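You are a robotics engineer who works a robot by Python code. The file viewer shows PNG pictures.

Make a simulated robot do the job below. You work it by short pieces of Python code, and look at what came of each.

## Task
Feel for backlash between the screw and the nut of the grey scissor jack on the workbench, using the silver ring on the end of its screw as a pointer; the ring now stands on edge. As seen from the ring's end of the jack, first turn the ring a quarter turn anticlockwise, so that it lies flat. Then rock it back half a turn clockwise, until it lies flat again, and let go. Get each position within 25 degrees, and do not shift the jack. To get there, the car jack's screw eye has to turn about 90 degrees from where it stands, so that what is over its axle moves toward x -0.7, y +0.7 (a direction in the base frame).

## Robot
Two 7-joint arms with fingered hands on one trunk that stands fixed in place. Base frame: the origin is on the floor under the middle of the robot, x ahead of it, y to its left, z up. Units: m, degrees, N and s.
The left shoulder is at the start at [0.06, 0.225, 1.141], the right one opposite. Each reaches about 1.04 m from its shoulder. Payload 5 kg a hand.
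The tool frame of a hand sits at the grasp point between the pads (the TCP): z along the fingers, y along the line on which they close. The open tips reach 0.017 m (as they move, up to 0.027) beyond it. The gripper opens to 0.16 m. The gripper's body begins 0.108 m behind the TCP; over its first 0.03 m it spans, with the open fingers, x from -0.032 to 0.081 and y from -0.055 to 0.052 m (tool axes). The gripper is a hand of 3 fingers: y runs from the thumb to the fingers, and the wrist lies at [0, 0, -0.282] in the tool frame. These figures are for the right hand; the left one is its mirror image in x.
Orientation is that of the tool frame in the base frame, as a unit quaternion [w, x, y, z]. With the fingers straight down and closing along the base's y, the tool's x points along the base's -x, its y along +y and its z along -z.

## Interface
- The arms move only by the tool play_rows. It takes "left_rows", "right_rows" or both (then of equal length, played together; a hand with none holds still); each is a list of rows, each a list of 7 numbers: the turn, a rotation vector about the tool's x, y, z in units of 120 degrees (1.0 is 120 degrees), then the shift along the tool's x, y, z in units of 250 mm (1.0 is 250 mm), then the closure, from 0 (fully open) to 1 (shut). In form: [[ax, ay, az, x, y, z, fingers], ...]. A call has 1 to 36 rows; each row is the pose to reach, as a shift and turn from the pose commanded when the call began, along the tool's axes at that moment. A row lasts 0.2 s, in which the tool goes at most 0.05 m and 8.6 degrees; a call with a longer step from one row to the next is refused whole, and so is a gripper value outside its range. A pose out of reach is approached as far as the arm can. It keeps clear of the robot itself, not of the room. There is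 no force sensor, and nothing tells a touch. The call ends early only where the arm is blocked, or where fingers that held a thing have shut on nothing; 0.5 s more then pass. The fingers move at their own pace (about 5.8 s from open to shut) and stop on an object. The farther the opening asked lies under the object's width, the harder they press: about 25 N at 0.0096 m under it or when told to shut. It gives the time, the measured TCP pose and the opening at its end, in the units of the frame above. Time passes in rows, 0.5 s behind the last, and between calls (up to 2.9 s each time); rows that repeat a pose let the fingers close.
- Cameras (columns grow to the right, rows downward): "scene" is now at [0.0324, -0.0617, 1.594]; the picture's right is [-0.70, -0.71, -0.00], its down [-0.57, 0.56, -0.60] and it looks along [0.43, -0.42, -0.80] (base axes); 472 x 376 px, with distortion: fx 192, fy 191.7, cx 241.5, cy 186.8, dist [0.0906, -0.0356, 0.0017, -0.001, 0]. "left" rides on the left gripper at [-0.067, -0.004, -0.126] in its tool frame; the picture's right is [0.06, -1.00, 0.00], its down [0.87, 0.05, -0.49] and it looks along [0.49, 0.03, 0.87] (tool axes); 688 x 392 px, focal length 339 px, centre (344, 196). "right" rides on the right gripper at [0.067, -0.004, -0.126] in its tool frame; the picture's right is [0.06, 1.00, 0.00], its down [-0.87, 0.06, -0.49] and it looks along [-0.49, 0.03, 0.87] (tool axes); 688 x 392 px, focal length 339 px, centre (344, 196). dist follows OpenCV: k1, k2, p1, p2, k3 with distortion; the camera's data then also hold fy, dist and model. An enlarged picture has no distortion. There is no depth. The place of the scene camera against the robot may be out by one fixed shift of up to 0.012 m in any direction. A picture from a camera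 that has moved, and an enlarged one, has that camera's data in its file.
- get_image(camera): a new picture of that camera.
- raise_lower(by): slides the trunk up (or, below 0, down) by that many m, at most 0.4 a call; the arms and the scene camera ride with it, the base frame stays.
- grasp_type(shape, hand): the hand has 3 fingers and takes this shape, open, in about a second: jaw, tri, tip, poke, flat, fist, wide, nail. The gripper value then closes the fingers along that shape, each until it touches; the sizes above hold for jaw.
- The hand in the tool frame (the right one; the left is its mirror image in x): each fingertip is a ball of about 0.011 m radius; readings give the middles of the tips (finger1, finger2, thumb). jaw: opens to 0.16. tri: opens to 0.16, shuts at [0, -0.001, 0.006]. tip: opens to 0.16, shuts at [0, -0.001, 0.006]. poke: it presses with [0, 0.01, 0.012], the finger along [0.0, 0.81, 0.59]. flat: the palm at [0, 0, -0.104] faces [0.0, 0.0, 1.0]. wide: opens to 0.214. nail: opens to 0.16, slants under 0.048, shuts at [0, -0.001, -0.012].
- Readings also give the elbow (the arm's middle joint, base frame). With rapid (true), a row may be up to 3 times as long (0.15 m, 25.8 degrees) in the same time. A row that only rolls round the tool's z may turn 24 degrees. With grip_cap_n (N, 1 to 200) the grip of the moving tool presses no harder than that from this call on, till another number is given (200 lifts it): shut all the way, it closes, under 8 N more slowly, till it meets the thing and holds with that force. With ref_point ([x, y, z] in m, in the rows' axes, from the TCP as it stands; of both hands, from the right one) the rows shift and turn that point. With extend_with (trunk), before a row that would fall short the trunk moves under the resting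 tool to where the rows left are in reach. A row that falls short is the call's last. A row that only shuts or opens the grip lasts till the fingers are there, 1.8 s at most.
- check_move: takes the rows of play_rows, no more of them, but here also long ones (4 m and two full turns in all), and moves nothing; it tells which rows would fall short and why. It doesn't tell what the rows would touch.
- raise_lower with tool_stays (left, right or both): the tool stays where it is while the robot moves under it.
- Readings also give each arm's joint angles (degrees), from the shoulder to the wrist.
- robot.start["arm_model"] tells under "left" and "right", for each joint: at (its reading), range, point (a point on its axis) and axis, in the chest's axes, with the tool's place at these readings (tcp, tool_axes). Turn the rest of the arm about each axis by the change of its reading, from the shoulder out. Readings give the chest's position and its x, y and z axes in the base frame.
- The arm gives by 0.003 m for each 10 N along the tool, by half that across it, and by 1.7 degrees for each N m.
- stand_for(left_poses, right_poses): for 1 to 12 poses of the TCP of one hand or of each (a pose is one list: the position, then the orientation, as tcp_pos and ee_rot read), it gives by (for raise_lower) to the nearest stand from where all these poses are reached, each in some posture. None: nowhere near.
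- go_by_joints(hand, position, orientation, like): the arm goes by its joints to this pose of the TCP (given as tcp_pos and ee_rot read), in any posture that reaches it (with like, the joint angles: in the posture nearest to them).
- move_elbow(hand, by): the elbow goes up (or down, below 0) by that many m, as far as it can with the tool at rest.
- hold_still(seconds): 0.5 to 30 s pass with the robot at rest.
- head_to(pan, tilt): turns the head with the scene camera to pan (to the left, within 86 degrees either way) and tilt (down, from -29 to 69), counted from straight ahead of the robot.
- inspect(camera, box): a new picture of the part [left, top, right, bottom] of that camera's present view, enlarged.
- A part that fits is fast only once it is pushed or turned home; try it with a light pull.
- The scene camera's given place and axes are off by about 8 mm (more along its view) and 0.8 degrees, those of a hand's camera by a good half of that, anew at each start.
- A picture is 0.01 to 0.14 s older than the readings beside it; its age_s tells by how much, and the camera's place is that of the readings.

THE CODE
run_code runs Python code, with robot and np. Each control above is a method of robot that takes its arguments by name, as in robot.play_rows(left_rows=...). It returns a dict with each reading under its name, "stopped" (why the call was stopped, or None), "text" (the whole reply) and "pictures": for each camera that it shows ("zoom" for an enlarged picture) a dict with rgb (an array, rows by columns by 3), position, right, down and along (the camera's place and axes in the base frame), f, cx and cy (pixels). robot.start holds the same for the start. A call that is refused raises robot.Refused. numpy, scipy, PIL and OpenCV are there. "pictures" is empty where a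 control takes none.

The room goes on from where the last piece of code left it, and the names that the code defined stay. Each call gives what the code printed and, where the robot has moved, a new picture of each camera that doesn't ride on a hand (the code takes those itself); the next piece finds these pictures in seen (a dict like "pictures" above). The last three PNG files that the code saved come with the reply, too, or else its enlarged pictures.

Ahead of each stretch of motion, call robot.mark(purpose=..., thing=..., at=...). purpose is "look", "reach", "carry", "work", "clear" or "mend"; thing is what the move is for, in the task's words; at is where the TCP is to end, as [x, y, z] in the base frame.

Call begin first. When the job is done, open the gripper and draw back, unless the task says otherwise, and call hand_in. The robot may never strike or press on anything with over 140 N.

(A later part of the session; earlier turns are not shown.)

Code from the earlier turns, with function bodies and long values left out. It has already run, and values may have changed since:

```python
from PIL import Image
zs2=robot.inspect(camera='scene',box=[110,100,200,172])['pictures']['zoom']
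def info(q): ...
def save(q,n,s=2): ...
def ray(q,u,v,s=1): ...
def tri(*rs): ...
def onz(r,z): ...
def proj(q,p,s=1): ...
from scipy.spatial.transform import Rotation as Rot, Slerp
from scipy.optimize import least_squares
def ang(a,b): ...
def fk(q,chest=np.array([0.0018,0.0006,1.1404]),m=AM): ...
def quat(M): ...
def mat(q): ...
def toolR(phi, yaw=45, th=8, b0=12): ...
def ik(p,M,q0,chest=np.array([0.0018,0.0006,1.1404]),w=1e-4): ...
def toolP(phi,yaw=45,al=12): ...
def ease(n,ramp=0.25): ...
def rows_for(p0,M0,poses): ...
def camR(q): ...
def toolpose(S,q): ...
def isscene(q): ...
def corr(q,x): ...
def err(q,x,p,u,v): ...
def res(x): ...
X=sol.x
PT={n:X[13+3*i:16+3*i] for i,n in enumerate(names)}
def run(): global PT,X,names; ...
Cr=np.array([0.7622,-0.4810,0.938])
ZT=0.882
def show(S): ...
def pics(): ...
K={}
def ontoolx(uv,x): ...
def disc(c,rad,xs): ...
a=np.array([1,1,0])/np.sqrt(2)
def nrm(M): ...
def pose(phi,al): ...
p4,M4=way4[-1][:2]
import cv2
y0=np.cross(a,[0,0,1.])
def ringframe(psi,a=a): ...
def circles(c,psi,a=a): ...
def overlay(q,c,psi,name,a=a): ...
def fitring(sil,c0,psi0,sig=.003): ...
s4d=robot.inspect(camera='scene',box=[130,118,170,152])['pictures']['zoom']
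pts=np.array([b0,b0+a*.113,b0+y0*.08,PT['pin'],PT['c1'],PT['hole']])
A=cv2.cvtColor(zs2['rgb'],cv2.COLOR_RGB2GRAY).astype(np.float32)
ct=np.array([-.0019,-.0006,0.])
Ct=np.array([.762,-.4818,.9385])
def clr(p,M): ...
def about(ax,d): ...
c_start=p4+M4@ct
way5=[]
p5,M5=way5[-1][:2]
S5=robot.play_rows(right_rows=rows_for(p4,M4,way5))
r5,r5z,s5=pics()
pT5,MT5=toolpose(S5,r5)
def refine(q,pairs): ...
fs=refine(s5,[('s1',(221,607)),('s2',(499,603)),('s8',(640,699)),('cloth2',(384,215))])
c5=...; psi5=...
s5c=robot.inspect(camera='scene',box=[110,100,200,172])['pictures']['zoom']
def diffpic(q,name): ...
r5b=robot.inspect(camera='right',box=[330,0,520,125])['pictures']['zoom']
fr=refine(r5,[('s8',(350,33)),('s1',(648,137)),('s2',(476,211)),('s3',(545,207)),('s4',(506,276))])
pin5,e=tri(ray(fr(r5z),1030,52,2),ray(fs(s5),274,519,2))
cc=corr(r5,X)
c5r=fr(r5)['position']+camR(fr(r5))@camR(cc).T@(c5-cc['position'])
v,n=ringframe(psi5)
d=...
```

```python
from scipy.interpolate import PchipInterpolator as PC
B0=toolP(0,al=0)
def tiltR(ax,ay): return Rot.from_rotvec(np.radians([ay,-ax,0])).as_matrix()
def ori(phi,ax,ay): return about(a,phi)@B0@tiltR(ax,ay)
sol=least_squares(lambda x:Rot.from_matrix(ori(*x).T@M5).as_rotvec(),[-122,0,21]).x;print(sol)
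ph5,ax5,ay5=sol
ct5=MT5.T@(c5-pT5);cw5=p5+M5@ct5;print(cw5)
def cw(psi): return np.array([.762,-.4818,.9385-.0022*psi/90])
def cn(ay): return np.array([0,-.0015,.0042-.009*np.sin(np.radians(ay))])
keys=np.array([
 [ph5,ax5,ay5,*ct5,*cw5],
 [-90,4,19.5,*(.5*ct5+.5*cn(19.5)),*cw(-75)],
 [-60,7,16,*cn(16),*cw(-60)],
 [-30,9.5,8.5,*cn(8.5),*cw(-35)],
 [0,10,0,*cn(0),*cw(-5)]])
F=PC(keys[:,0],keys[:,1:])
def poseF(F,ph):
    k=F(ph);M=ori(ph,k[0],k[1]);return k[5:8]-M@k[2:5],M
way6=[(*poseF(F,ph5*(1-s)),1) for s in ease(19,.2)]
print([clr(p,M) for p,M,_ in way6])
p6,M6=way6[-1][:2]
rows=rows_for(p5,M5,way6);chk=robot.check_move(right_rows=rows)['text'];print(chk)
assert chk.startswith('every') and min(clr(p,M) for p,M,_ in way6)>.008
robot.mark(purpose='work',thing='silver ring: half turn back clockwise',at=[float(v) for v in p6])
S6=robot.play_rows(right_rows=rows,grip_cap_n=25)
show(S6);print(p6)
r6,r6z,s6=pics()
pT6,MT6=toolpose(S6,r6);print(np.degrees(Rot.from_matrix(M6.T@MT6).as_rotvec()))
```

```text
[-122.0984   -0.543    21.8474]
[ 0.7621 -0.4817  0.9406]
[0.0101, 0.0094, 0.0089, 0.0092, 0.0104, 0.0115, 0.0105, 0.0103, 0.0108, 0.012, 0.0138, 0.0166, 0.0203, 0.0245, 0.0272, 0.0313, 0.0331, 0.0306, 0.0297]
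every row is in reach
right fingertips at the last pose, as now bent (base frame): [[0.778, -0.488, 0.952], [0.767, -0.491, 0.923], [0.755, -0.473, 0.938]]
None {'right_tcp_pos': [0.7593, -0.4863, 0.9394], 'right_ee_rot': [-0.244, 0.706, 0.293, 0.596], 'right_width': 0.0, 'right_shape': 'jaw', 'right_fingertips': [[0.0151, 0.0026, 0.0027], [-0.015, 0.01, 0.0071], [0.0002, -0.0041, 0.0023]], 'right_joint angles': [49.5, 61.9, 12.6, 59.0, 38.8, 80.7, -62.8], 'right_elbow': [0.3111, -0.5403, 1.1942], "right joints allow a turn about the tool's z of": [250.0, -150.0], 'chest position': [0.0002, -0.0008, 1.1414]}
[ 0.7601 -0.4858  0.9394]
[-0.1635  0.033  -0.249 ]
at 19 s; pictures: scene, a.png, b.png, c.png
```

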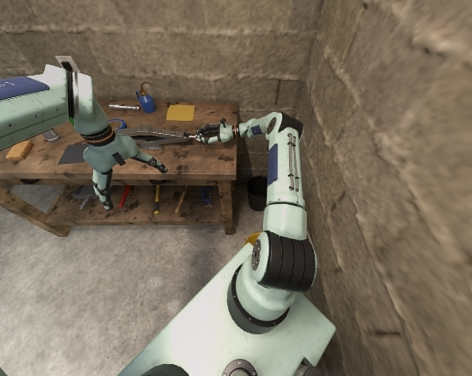

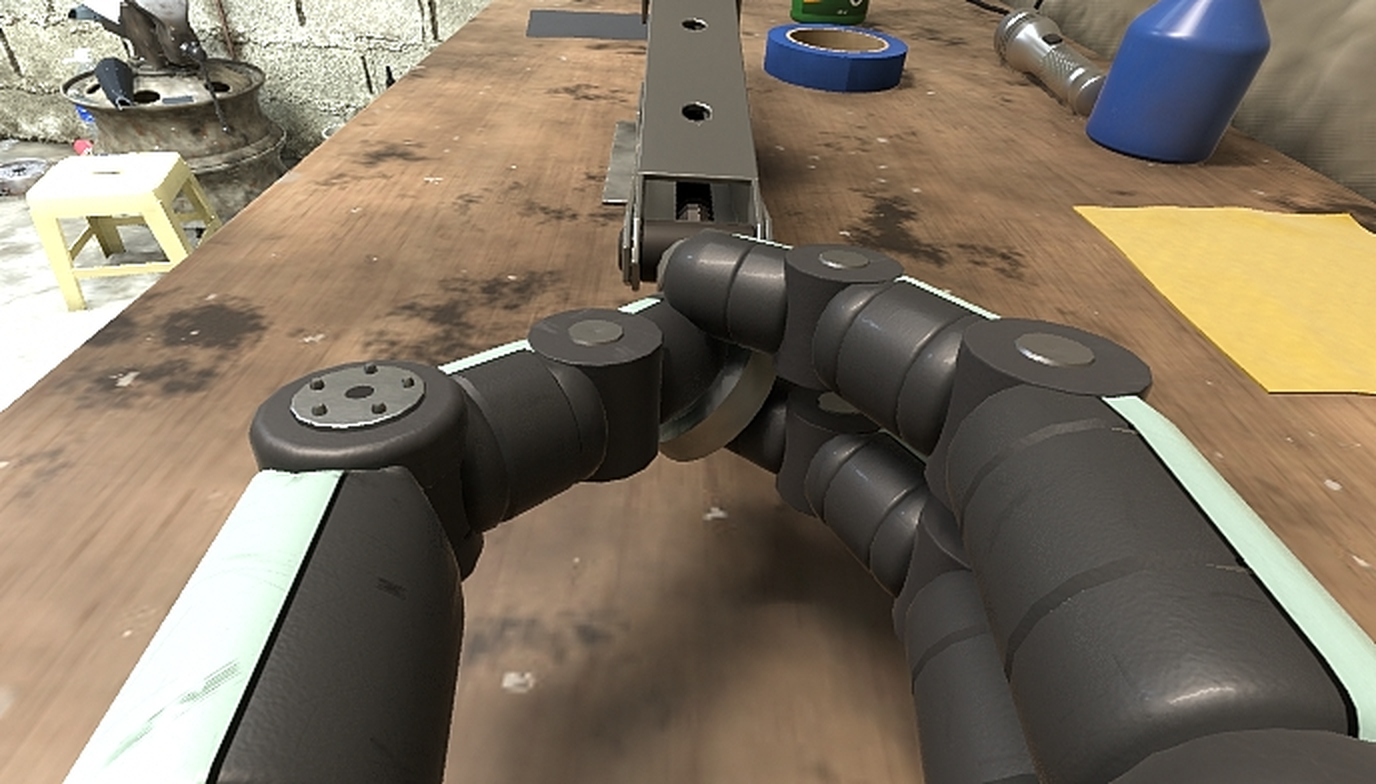

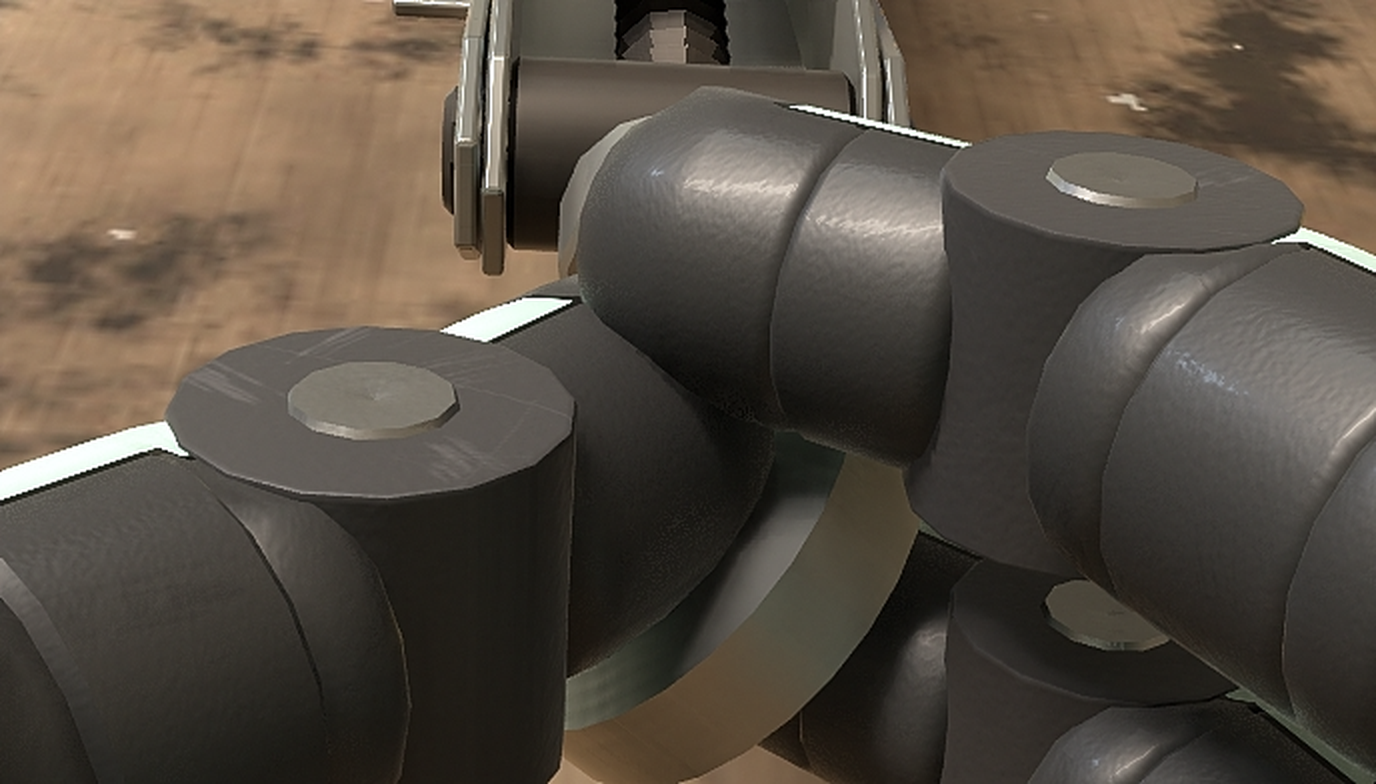

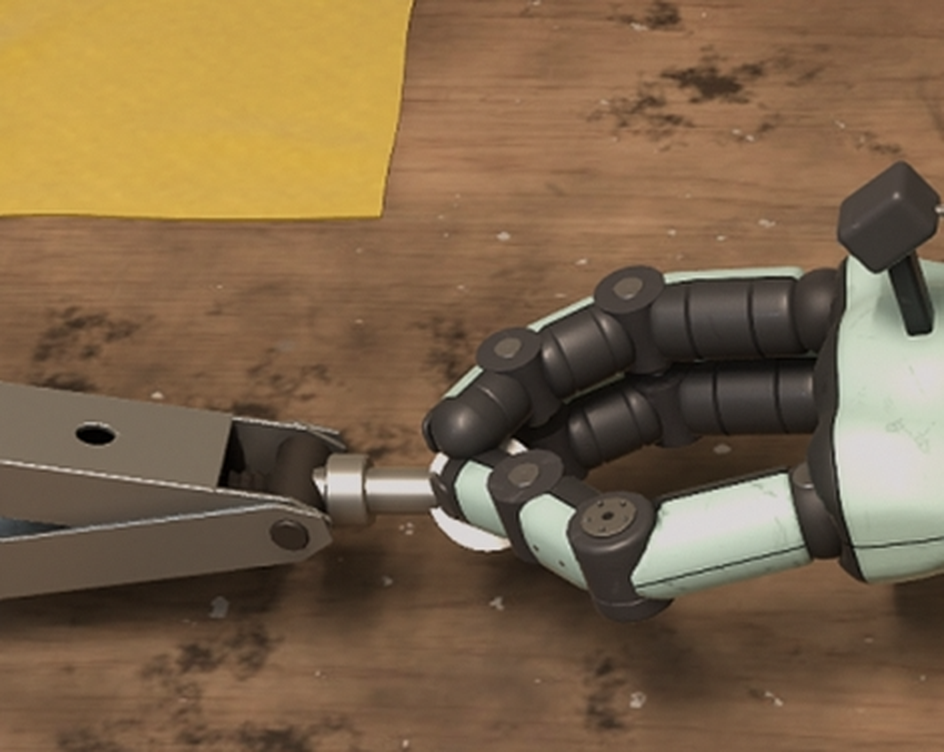

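```python
print({n:proj(corr(r6,X),PT[n],2) for n in ('s2','s5','s8','cloth','cloth2','base','hole','c1','c2')})
fr=refine(r6,[('s8',(518,682)),('s2',(714,514)),('cloth',(1074,207)),('cloth2',(1270,391))])
fs=refine(s6,[('s1',(219,607)),('s2',(496,603)),('s8',(637,699)),('cloth2',(381,216))])
def rep(nm,p,ref): d=p-ref;print(nm,p,'along %.4f side %.4f up %.4f'%(d@a,d@y0,d[2]))
rep('hole',tri(ray(fr(r6),696,112,2),ray(fs(s6),96,434,2))[0],PT['hole'])
rep('c1',tri(ray(fr(r6),638,172,2),ray(fs(s6),217,487,2))[0],PT['c1'])
rep('c2',tri(ray(fr(r6),759,179,2),ray(fs(s6),233,415,2))[0],PT['c2'])
rep('pin',tri(ray(fr(r6z),443,152,2),ray(fs(s6),289,535,2))[0],PT['pin'])
rep('base',onz(ray(fr(r6),602,201,2),PT['base'][2]),PT['base'])
c6,psi6,e=fitring([(r6z,[(918,530),(880,617),(830,686),(762,741),(680,780)],3),(s6,[(432,515),(448,539),(478,551),(505,547),(514,440)],3)],Cr-a*.006,55)
print(psi6,e,'in tool',MT6.T@(c6-pT6));rep('ring',c6,Cr)
v,n=ringframe(psi6)
for t_ in S6['right_fingertips']:
    d=pT6+MT6@np.array(t_)-c6;print('tip u,v,n',np.array([d@a,d@v,d@n]))
s6c=robot.inspect(camera='scene',box=[110,100,200,172])['pictures']['zoom'];diffpic(s6c,'c.png')
r6y=robot.inspect(camera='right',box=[240,120,460,250])['pictures']['zoom']
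s6b=robot.inspect(camera='scene',box=[178,124,208,148])['pictures']['zoom']
overlay(r6y,c6,psi6,'a.png');overlay(s6b,c6,psi6,'b.png')
```

```text
{'s2': array([717.3332, 507.7684]), 's5': array([511.5926, 345.2259]), 's8': array([520.1318, 671.8302]), 'cloth': array([1074.8595,  203.4522]), 'cloth2': array([1273.2589,  387.2959]), 'base': array([605.9912, 196.1516]), 'hole': array([695.5291,  94.3358]), 'c1': array([635.5501, 150.0657]), 'c2': array([752.3952, 157.6694])}
ref [0.001  0.0005 0.001 ] [ 0.0559 -0.0583 -0.0816] [-0.4 -0.9  0.6  0.1 -0.6 -0.1  0.6  0.4]
ref [0.0001 0.     0.    ] [ 0.0175 -0.0189 -0.0297] [-0.4 -0.1  0.5 -0.1 -0.3  0.   0.3  0.2]
hole [ 0.8405 -0.4033  0.9562] along -0.0051 side 0.0009 up -0.0027
c1 [ 0.8019 -0.4185  0.9498] along -0.0051 side 0.0017 up -0.0029
c2 [ 0.8283 -0.4424  0.9489] along -0.0050 side 0.0024 up -0.0031
pin [ 0.7857 -0.4293  0.9344] along -0.0055 side 0.0018 up -0.0034
base [ 0.8738 -0.3111  0.8846] along -0.0012 side -0.0009 up 0.0000
38.185308763534934 [ 1.8 -0.3 -2.3 -1.1  0.7  1.3 -0.6 -0.3  0.   0.7  0.1 -0.8 -0.5] in tool [-0.0078  0.0032  0.0039]
ring [ 0.7634 -0.4868  0.9311] along -0.0033 side 0.0050 up -0.0069
tip u,v,n [ 0.0027  0.0174 -0.0146]
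tip u,v,n [ 0.0019 -0.0018  0.0101]
tip u,v,n [-0.0002  0.0018 -0.0108]
(-0.12134760965156488, 0.05270770821650217)
at 19 s; pictures: c.png, a.png, b.png
```

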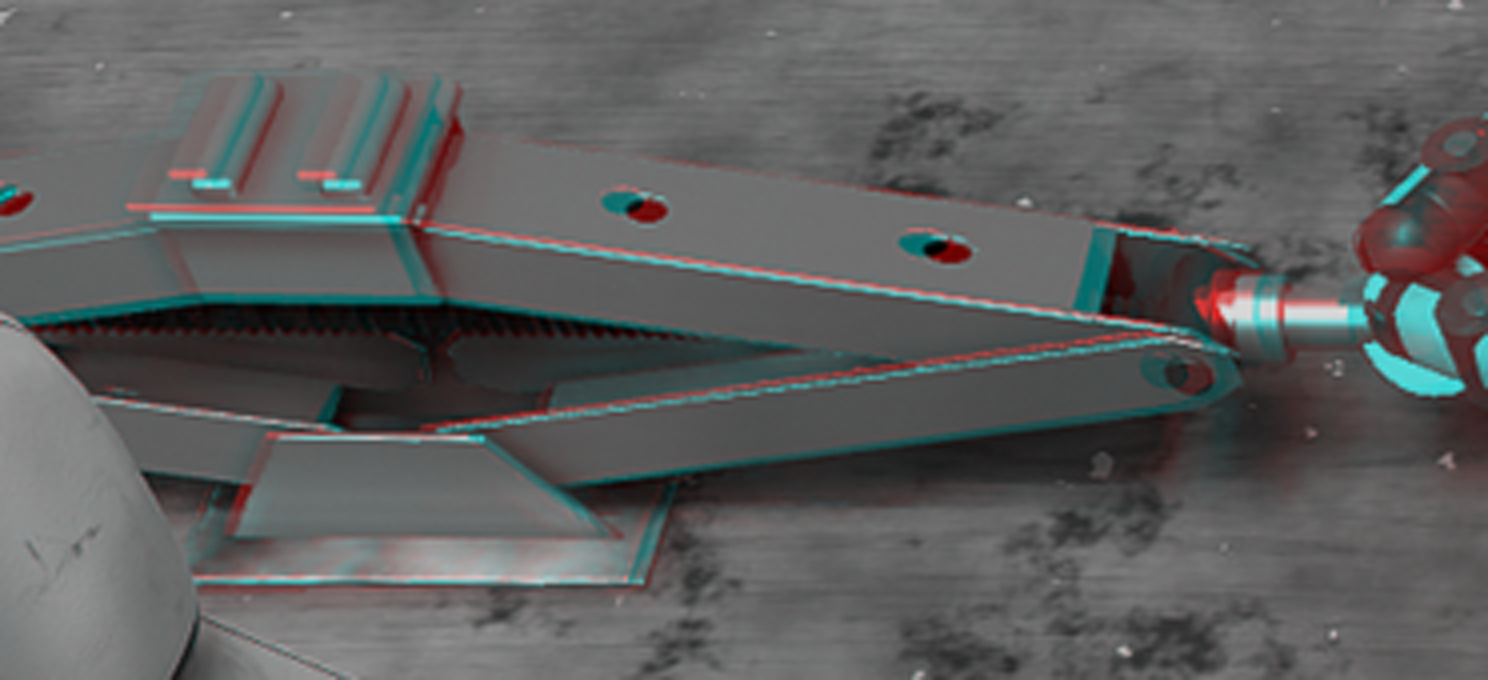

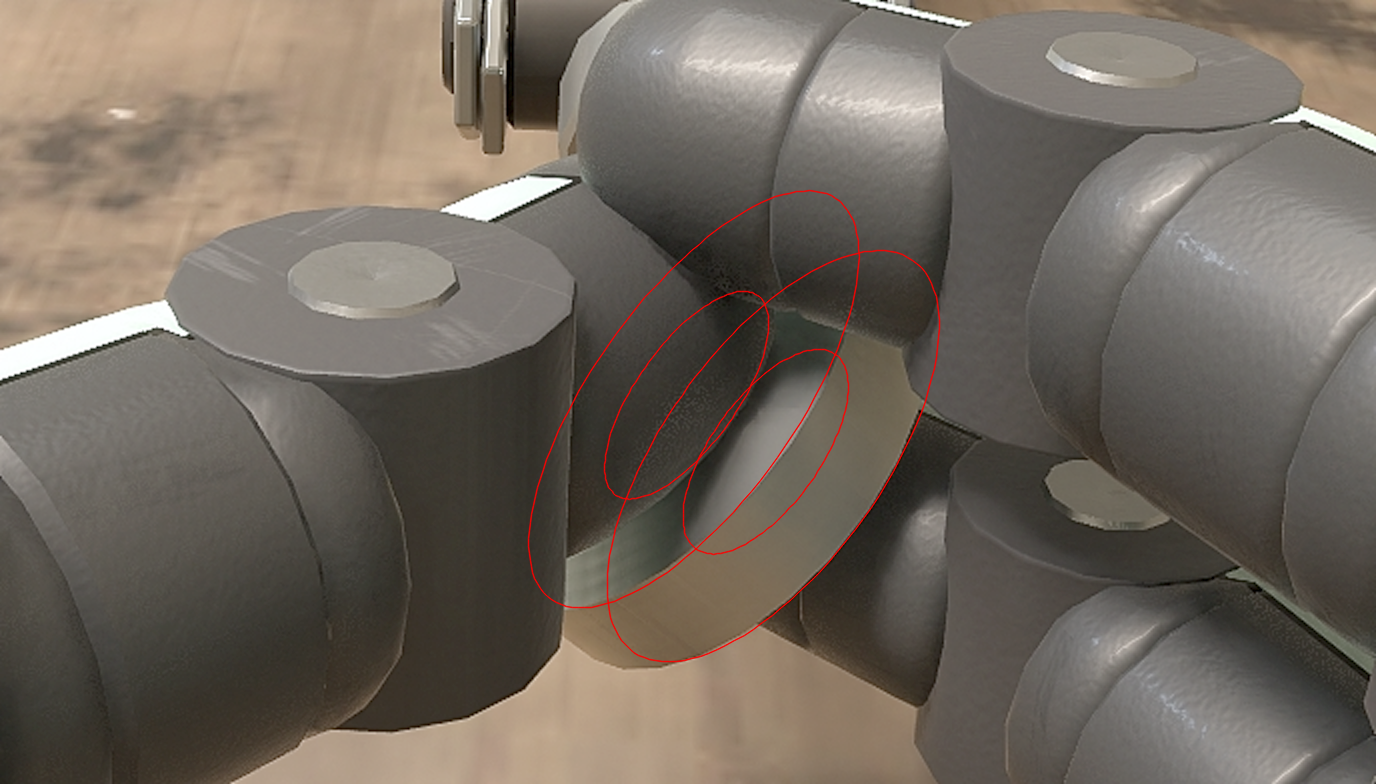

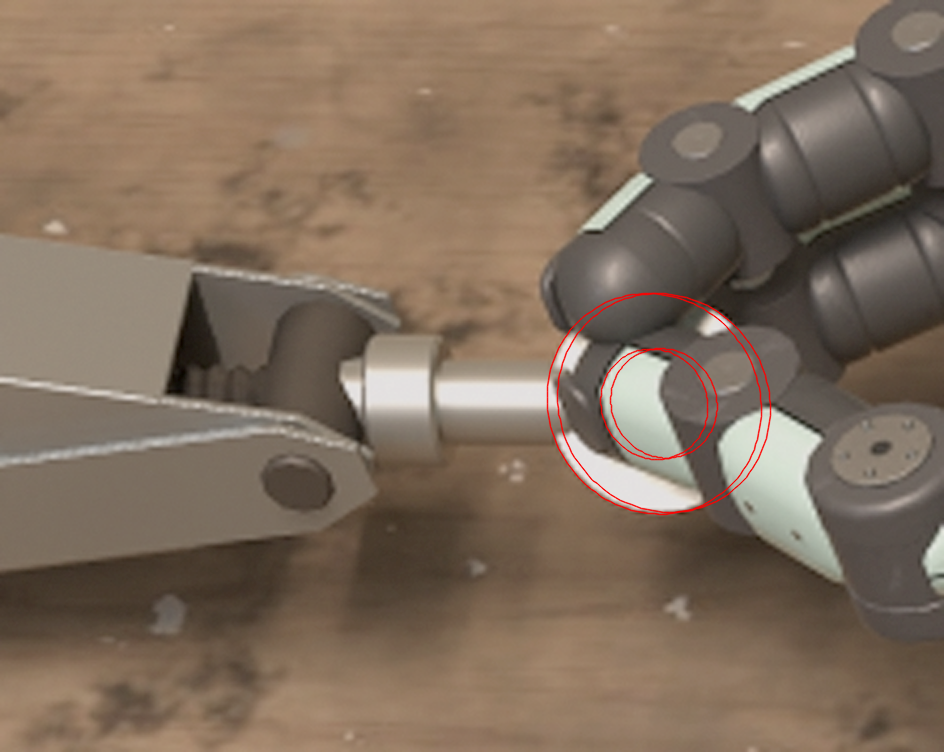

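```python
from scipy.spatial import ConvexHull
def fitring2(items,c0,psi0,ax=a,sig=.002):
    def f(x):
        o=list((x[:3]-c0)/sig)
        for q,pts,w,idx in items:
            cs=circles(x[:3],x[3]*1000,ax);P_=proj(corr(q,X),np.vstack([cs[i] for i in idx]),2)
            E=ConvexHull(P_).equations
            o+=list((np.array(pts)@E[:,:2].T+E[:,2]).max(1)/w)
        return o
    s=least_squares(f,np.r_[c0,psi0/1000],x_scale=.001,diff_step=1e-5);return s.x[:3],s.x[3]*1000,np.round(s.fun,1)
ax6=about([0,0,1],.8)@about(y0,-.8)@a
c6,psi6,e=fitring2([(r6y,[(920,405),(880,495),(830,565),(762,622),(700,655),(640,668),(600,659),(566,637)],3,(0,1)),
  (r6y,[(846,335),(830,385),(790,450),(740,520),(690,562),(620,598),(570,609)],4,(0,)),
  (s6b,[(558,440),(590,490),(650,514),(700,505),(715,307),(556,365)],6,(0,1))],Cr-a*.005+y0*.003-[0,0,.005],42,ax6)
ct6=MT6.T@(c6-pT6);print(psi6,e,'in tool',ct6);rep('ring',c6,Cr);rep('cmd',p6+M6@ct6,Cr)
overlay(r6y,c6,psi6,'a.png',ax6)
def HPw(w):
    d=(w-.002)/2
    return np.vstack([disc(K['kth']+[0,-.65*d,0],.0155,(-.016,.016)),disc(K['kf']+[0,.55*d,0],.013,(-.028,.028)),disc(K['df']+[0,.85*d,0],.011,(-.028,.028)),
  [[x,y,z] for x in(-.035,.035) for y in(-.057,.057) for z in(-.104,-.167)]])
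def clw(p,M,w): return round(float((HPw(w)@M.T+p)[:,2].min()-ZT),4)
Ce=Cr-a*.0012+y0*.0015+[0,0,-.002]
for ax_,ay_ in ((10,0),(12,-5),(13,-8),(14,-10)):
    M=ori(43,ax_,ay_);p=Ce-M@ct6;print(ax_,ay_,clw(p,M,0),clw(p,M,.026),robot.check_move(right_rows=rows_for(p6,M6,[(p,M,1),(p-a*.06,M,1)]))['text'].split('\n')[0])
```

```text
43.10902006937844 [ 0.3 -0.1 -1.  -1.2 -0.6  0.5 -0.4 -1.  -0.9  0.1  1.  -0.7  0.4  0.3
  2.2  1.8  0.3 -0.5  0.3  0.3 -0.5 -1.9  0.8  0.8] in tool [-0.0081  0.0019  0.0025]
ring [ 0.7614 -0.4869  0.931 ] along -0.0047 side 0.0036 up -0.0070
cmd [ 0.7622 -0.4863  0.9309] along -0.0038 side 0.0038 up -0.0071
10 0 0.0046 -0.0002 every row is in reach
12 -5 0.0094 0.0046 every row is in reach
13 -8 0.0123 0.0076 every row is in reach
14 -10 0.0146 0.0091 every row is in reach
at 19 s; pictures: scene, a.png
```

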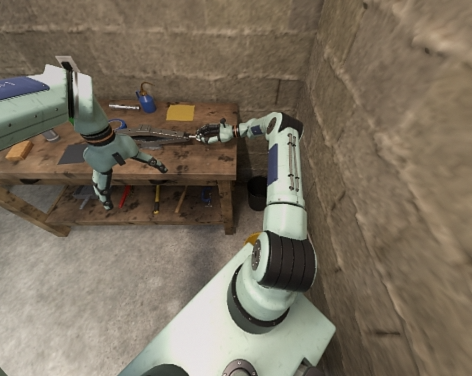

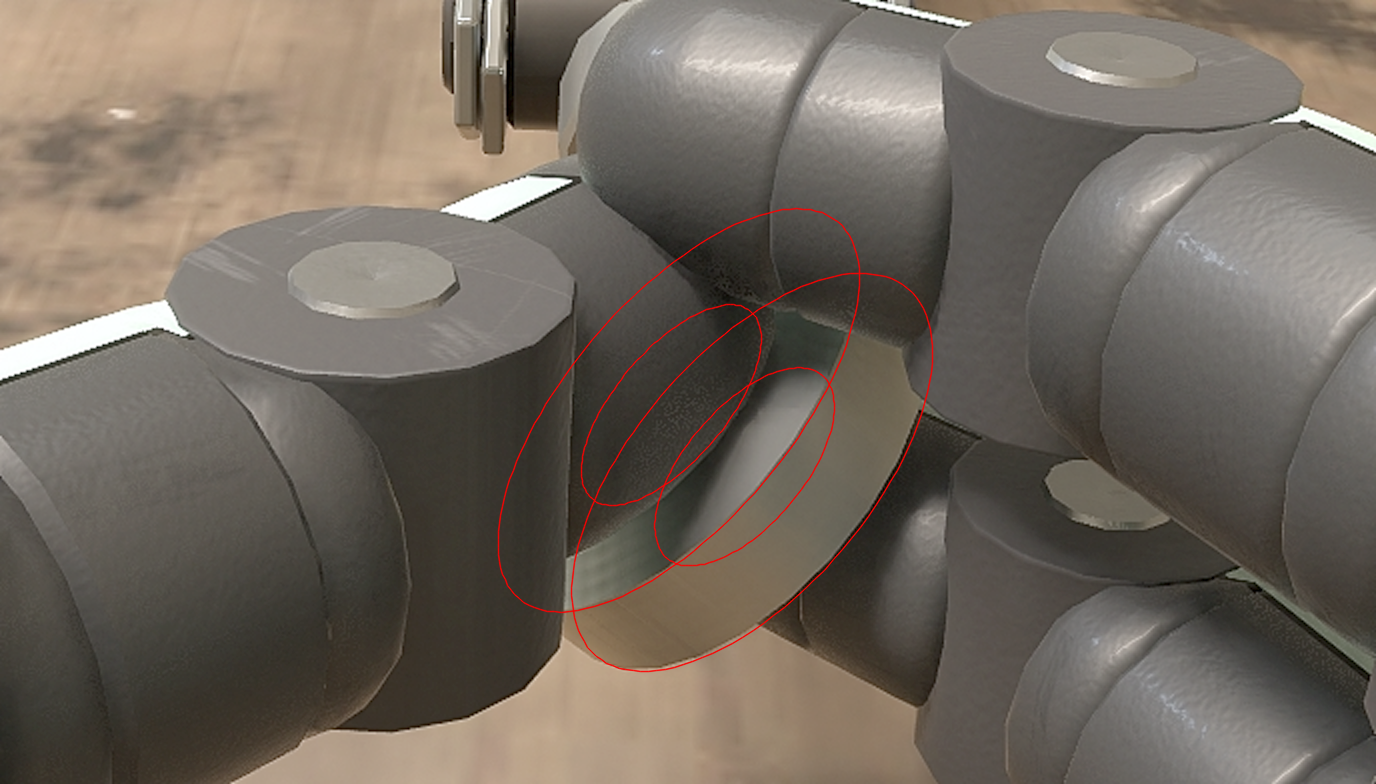

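```python
cs6=p6+M6@ct6;Ce=Cr-a*.0015+y0*.002+[0,0,-.003]
way7=[]
for s in ease(10,.3):
    M=ori(43*s,10+4.5*s,-10*s);k=min(1,s*1.4)
    way7.append((cs6+(Ce-cs6)*k-M@ct6,M,1))
p7,M7=way7[-1][:2];print([clw(p,M,0) for p,M,_ in way7])
robot.mark(purpose='work',thing='silver ring: half turn back clockwise',at=[float(v) for v in p7])
S7=robot.play_rows(right_rows=rows_for(p6,M6,way7))
show(S7);print(p7)
r7,r7z,s7=pics()
r7y=robot.inspect(camera='right',box=[240,120,460,250])['pictures']['zoom']
pT7,MT7=toolpose(S7,r7);print(np.degrees(Rot.from_matrix(M7.T@MT7).as_rotvec()))
overlay(r7y,pT7+MT7@ct6,86,'b.png')
```

```text
[0.0291, 0.0276, 0.0254, 0.0232, 0.0213, 0.0197, 0.0181, 0.0158, 0.0144, 0.0139]
None {'right_tcp_pos': [0.7641, -0.487, 0.9446], 'right_ee_rot': [-0.423, 0.803, 0.032, 0.418], 'right_width': 0.0, 'right_shape': 'jaw', 'right_fingertips': [[0.0139, 0.0031, 0.0036], [-0.015, 0.01, 0.0071], [0.0002, -0.0048, 0.0019]], 'right_joint angles': [42.2, 60.5, 0.1, 54.4, 38.3, 85.6, -16.1], 'right_elbow': [0.3316, -0.5133, 1.2095], "right joints allow a turn about the tool's z of": [200.0, -190.0], 'chest position': [0.0001, -0.001, 1.1414]}
[ 0.7655 -0.4865  0.9426]
[ 0.3233  0.1052 -0.2757]
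at 21 s; pictures: scene, a.png, c.png, b.png
```

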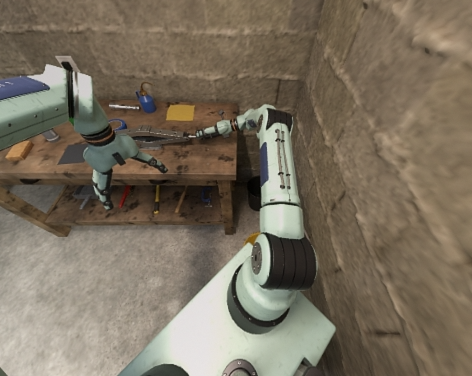

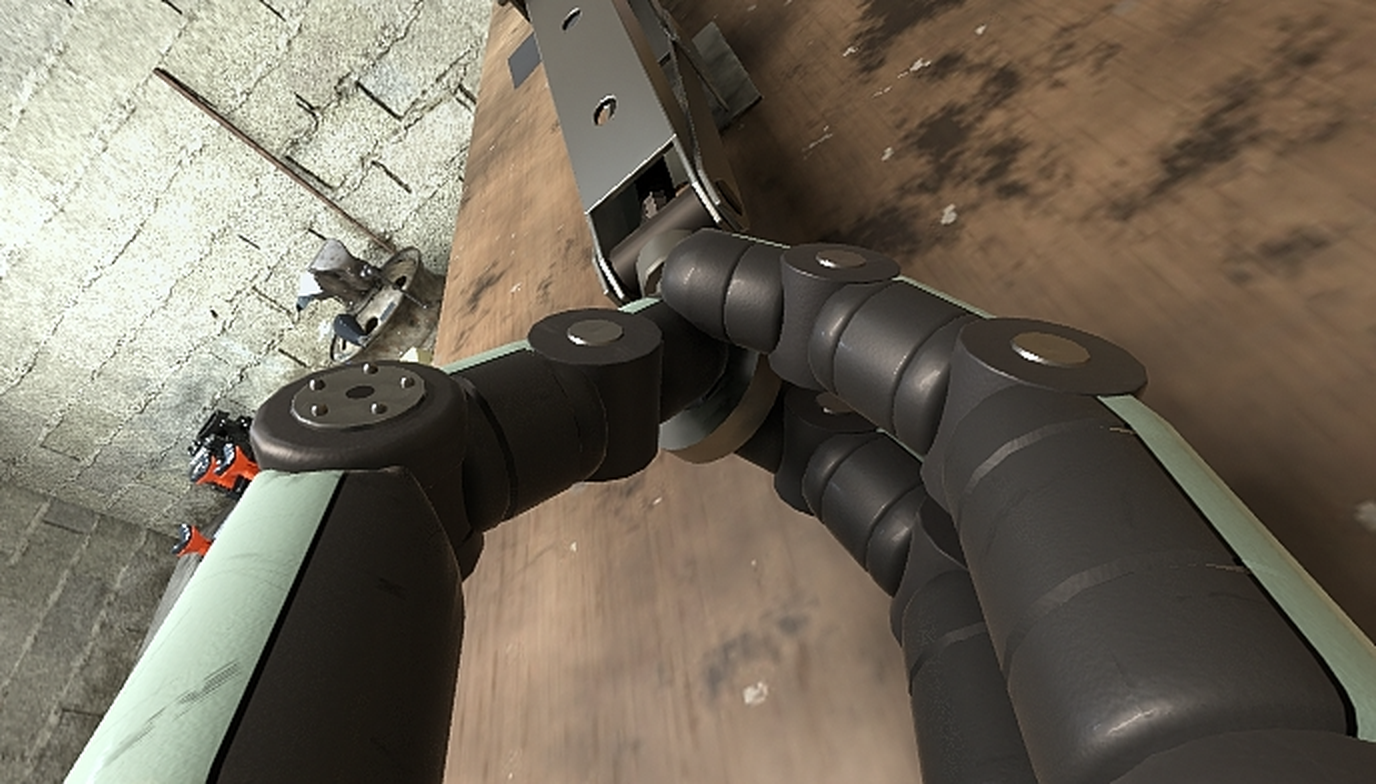

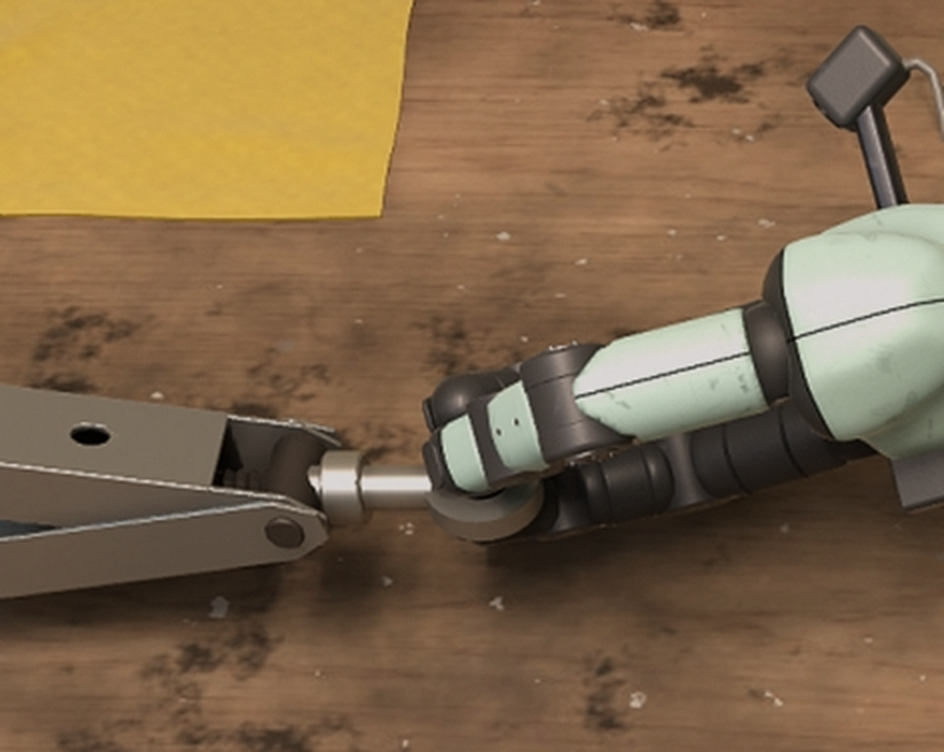

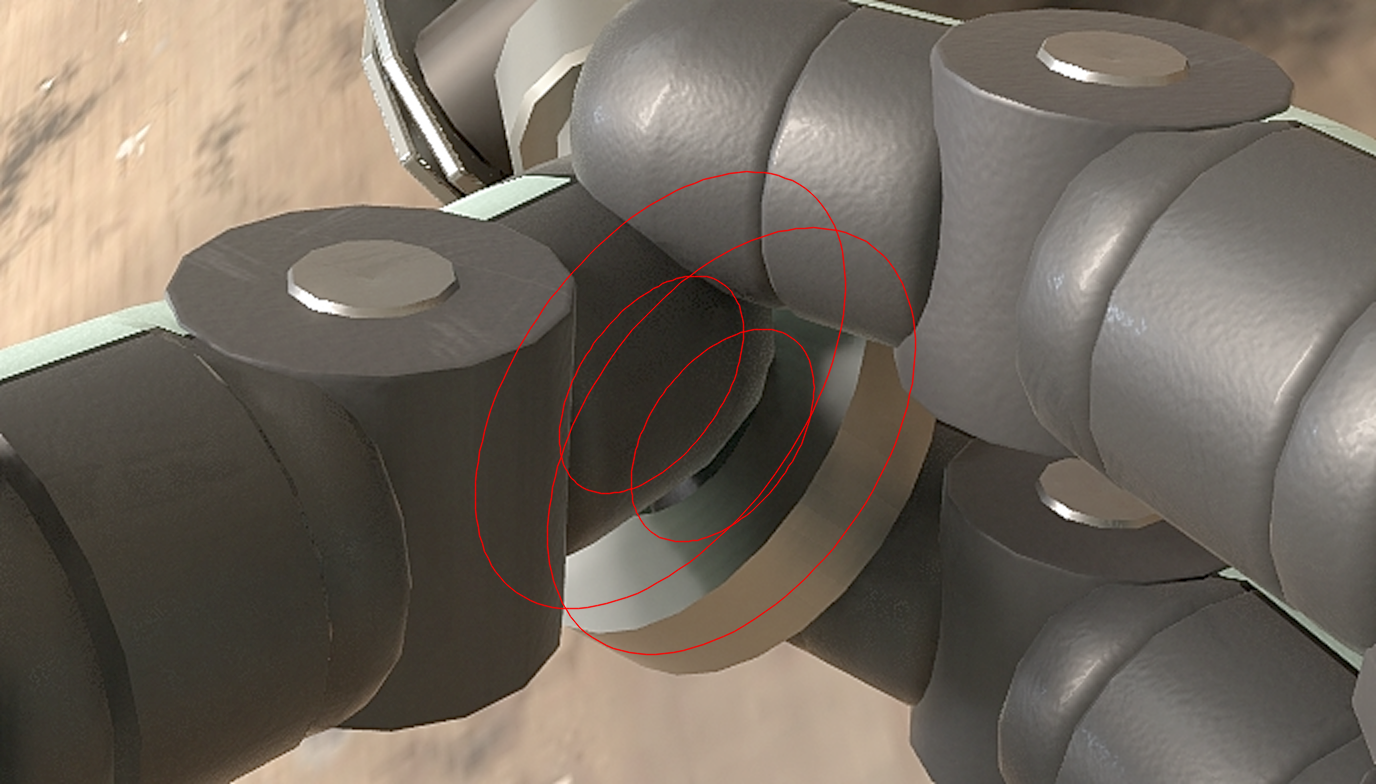

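```python
ax7=about([0,0,1],.7)@a
c7,psi7,e=fitring2([(r7y,[(935,422),(915,485),(880,548),(835,605),(790,640),(740,665),(685,674),(630,665),(585,640)],3,(0,1)),
  (r7y,[(865,342),(852,400),(820,470),(770,535),(720,585),(670,617),(610,632),(570,627)],3,(0,)),
  (s7,[(429,500),(445,527),(485,542),(525,528),(543,495)],3,(0,1))],pT7+MT7@ct6,86,ax7)
ct7=MT7.T@(c7-pT7);print(psi7,e,'in tool',ct7);rep('ring',c7,Cr)
v,n=ringframe(psi7,ax7);RF=np.stack([ax7,v,n])
tips7=np.array(S7['right_fingertips'])
print((tips7@MT7.T+pT7-c7)@RF.T)
def sd(P):
    L=(P-c7)@RF.T;rr=np.hypot(L[:,0],L[:,1]);dx=np.abs(rr-.0135)-.0045;dz=np.abs(L[:,2])-.004
    return np.hypot(np.maximum(dx,0),np.maximum(dz,0))+np.minimum(np.maximum(dx,dz),0)
def gaps(p,M,tips):
    o=[]
    for t_,dl,rad in zip(tips,([0,.021,-.016],[0,.021,-.016],[0,-.0135,-.021]),(.011,.011,.012)):
        P=np.array([t_+np.array(dl)*k for k in np.linspace(0,1.3,10)])@M.T+p;o.append(sd(P).min()-rad)
    return np.array(o)
for dv in (0,.003,.006,.009):
    print('side shift',dv)
    for y in (.003,.007,.011,.015,.019,.024):
        tp=np.array([[.015,y,.005],[-.015,max(y,.010),.006],[0,-max(y+.001,.0048),.004]])
        print('  ',y,gaps(pT7+y0*dv,MT7,tp))
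overlay(r7y,c7,psi7,'b.png',ax7)
s7c=robot.inspect(camera='scene',box=[110,100,200,172])['pictures']['zoom'];diffpic(s7c,'c.png')
```

```text
84.3081889534165 [-0.2 -0.7 -1.1  0.1  0.3  0.5  1.2  0.6  0.1 -0.9  0.6  0.5 -0.6 -0.1
 -0.  -0.9 -0.2  0.1 -0.4 -0.5 -0.2 -0.6  0.5 -0.1 -1.4] in tool [-0.0095  0.004   0.0019]
ring [ 0.7608 -0.4854  0.9348] along -0.0041 side 0.0021 up -0.0032
[[ 0.0074  0.0166 -0.0148]
 [ 0.0026 -0.0004  0.0093]
 [ 0.0039  0.0013 -0.0124]]
side shift 0
   0.003 [-0.0022 -0.0023 -0.0037]
   0.007 [-0.0027 -0.0023 -0.0017]
   0.011 [-0.003  -0.0018  0.001 ]
   0.015 [-0.0024 -0.0006  0.0038]
   0.019 [-0.0003  0.001   0.0067]
   0.024 [0.0028 0.0041 0.0103]
side shift 0.003
   0.003 [-0.0006 -0.0031 -0.0043]
   0.007 [-0.0009 -0.0031 -0.002 ]
   0.011 [-0.0009 -0.0029  0.0008]
   0.015 [ 0.0003 -0.0016  0.0035]
   0.019 [0.0026 0.0008 0.0064]
   0.024 [0.0057 0.0044 0.01  ]
side shift 0.006
   0.003 [ 0.0012 -0.0046 -0.0049]
   0.007 [ 0.001  -0.0046 -0.0025]
   0.011 [ 0.0015 -0.0042  0.0004]
   0.015 [ 0.0031 -0.0018  0.0033]
   0.019 [0.0055 0.0011 0.0061]
   0.024 [0.0087 0.0047 0.0097]
side shift 0.009
   0.003 [ 0.0031 -0.0051 -0.0052]
   0.007 [ 0.0031 -0.0051 -0.0029]
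   0.011 [ 0.0041 -0.0044  0.    ]
   0.015 [ 0.006  -0.0015  0.003 ]
   0.019 [0.0084 0.0014 0.0058]
   0.024 [0.0116 0.005  0.0094]
(-0.1397624546227405, 0.03926948729512958)
at 21 s; pictures: b.png, c.png
```

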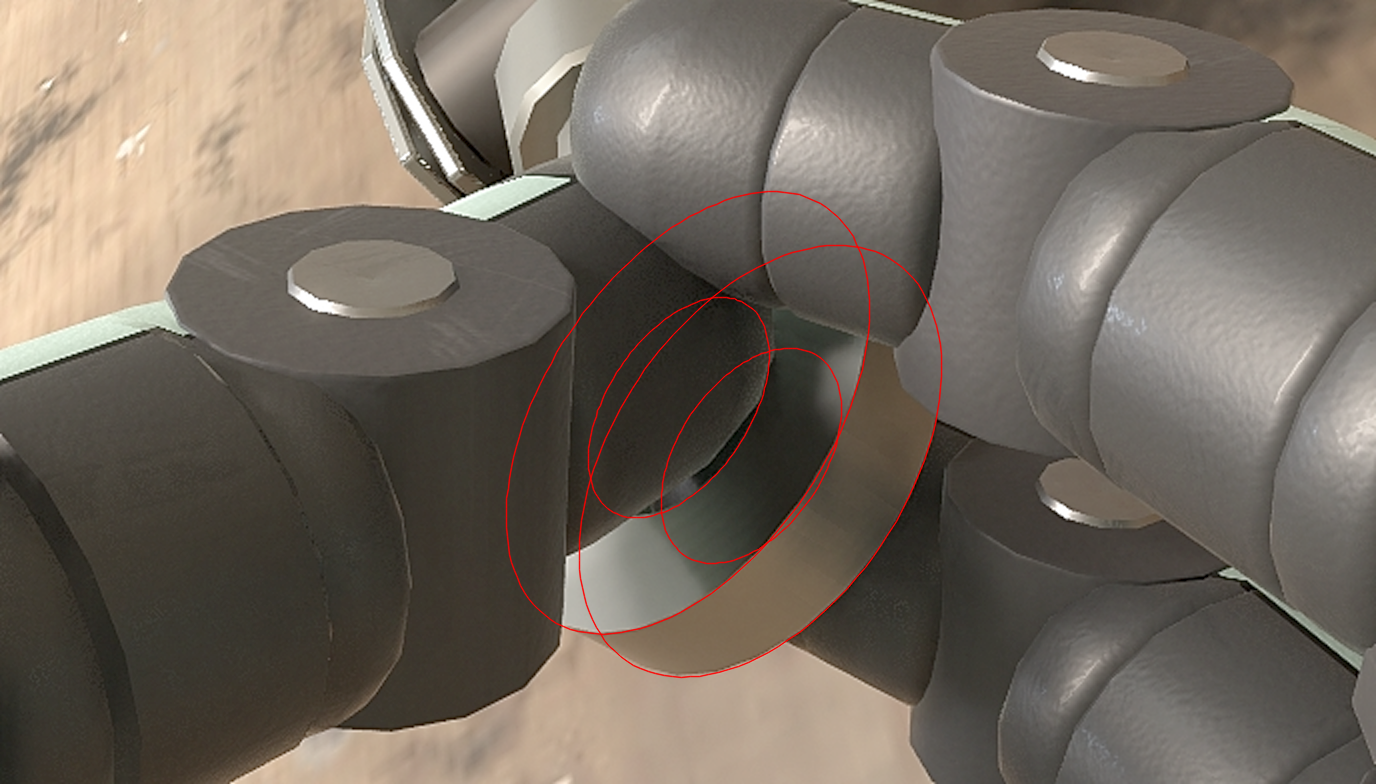

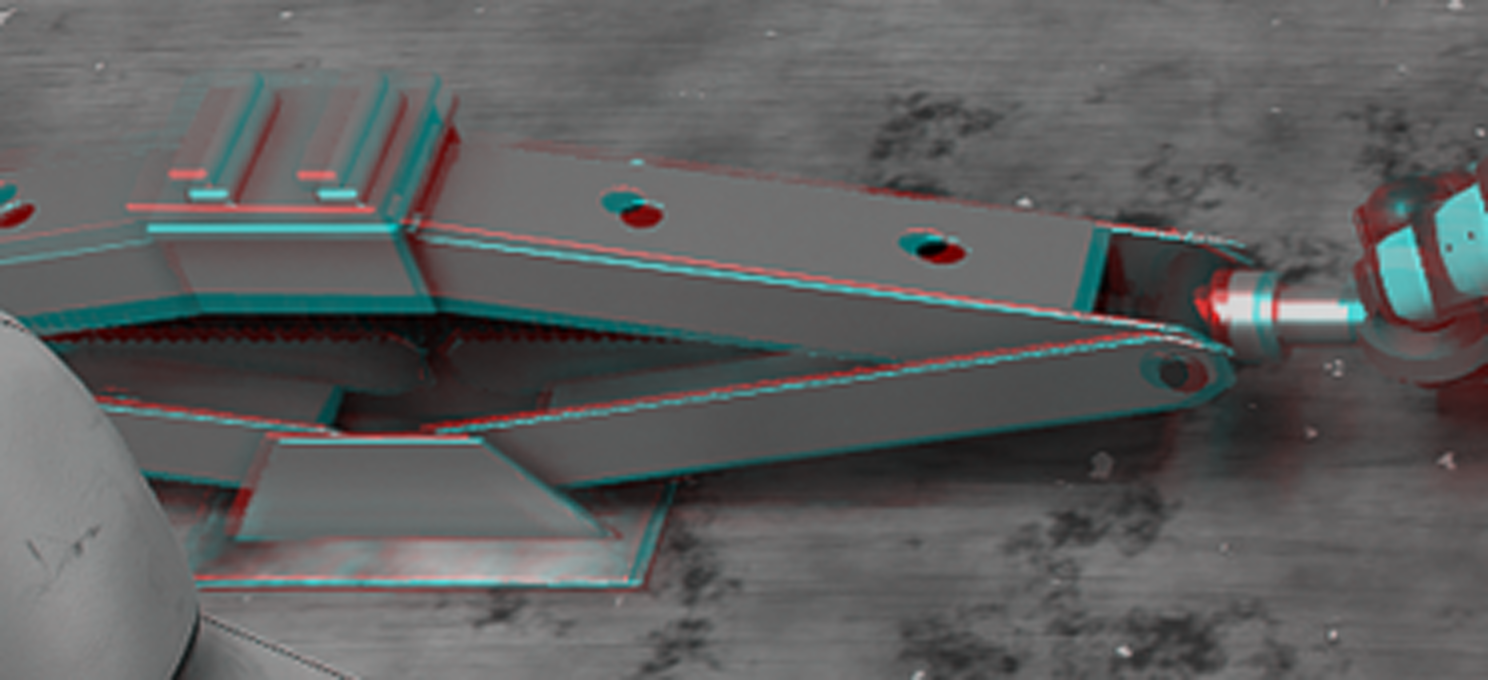

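```python
robot.mark(purpose='clear',thing='silver ring on the end of the jack screw',at=[float(v) for v in p7])
S8=robot.play_rows(right_rows=[[0,0,0,0,0,0,.82]])
show(S8)
r8,r8z,s8=pics()
pT8,MT8=toolpose(S8,r8)
for d in (0,.005,.01,.02,.03,.04): print(d,gaps(pT8-a*d+y0*d*.15,MT8,np.array(S8['right_fingertips'])))
r8y=robot.inspect(camera='right',box=[240,120,460,250])['pictures']['zoom'];overlay(r8y,c7,psi7,'b.png',ax7)
```

```text
None {'right_tcp_pos': [0.7656, -0.4854, 0.9413], 'right_ee_rot': [-0.422, 0.805, 0.03, 0.415], 'right_width': 0.0297, 'right_shape': 'jaw', 'right_fingertips': [[0.0136, 0.0259, 0.0055], [-0.0145, 0.0253, 0.0058], [-0.0005, -0.0256, 0.0053]], 'right_joint angles': [42.0, 60.3, 0.0, 54.9, 38.7, 84.9, -15.9], 'right_elbow': [0.3338, -0.5106, 1.21], "right joints allow a turn about the tool's z of": [200.0, -190.0], 'chest position': [0.0003, -0.001, 1.1414]}
0 [0.0031 0.008  0.0068]
0.005 [0.003  0.008  0.0067]
0.01 [0.0037 0.0081 0.0066]
0.02 [0.0073 0.0089 0.0065]
0.03 [0.0131 0.0131 0.0064]
0.04 [0.0203 0.02   0.009 ]
at 23 s; pictures: scene, a.png, c.png, b.png
```

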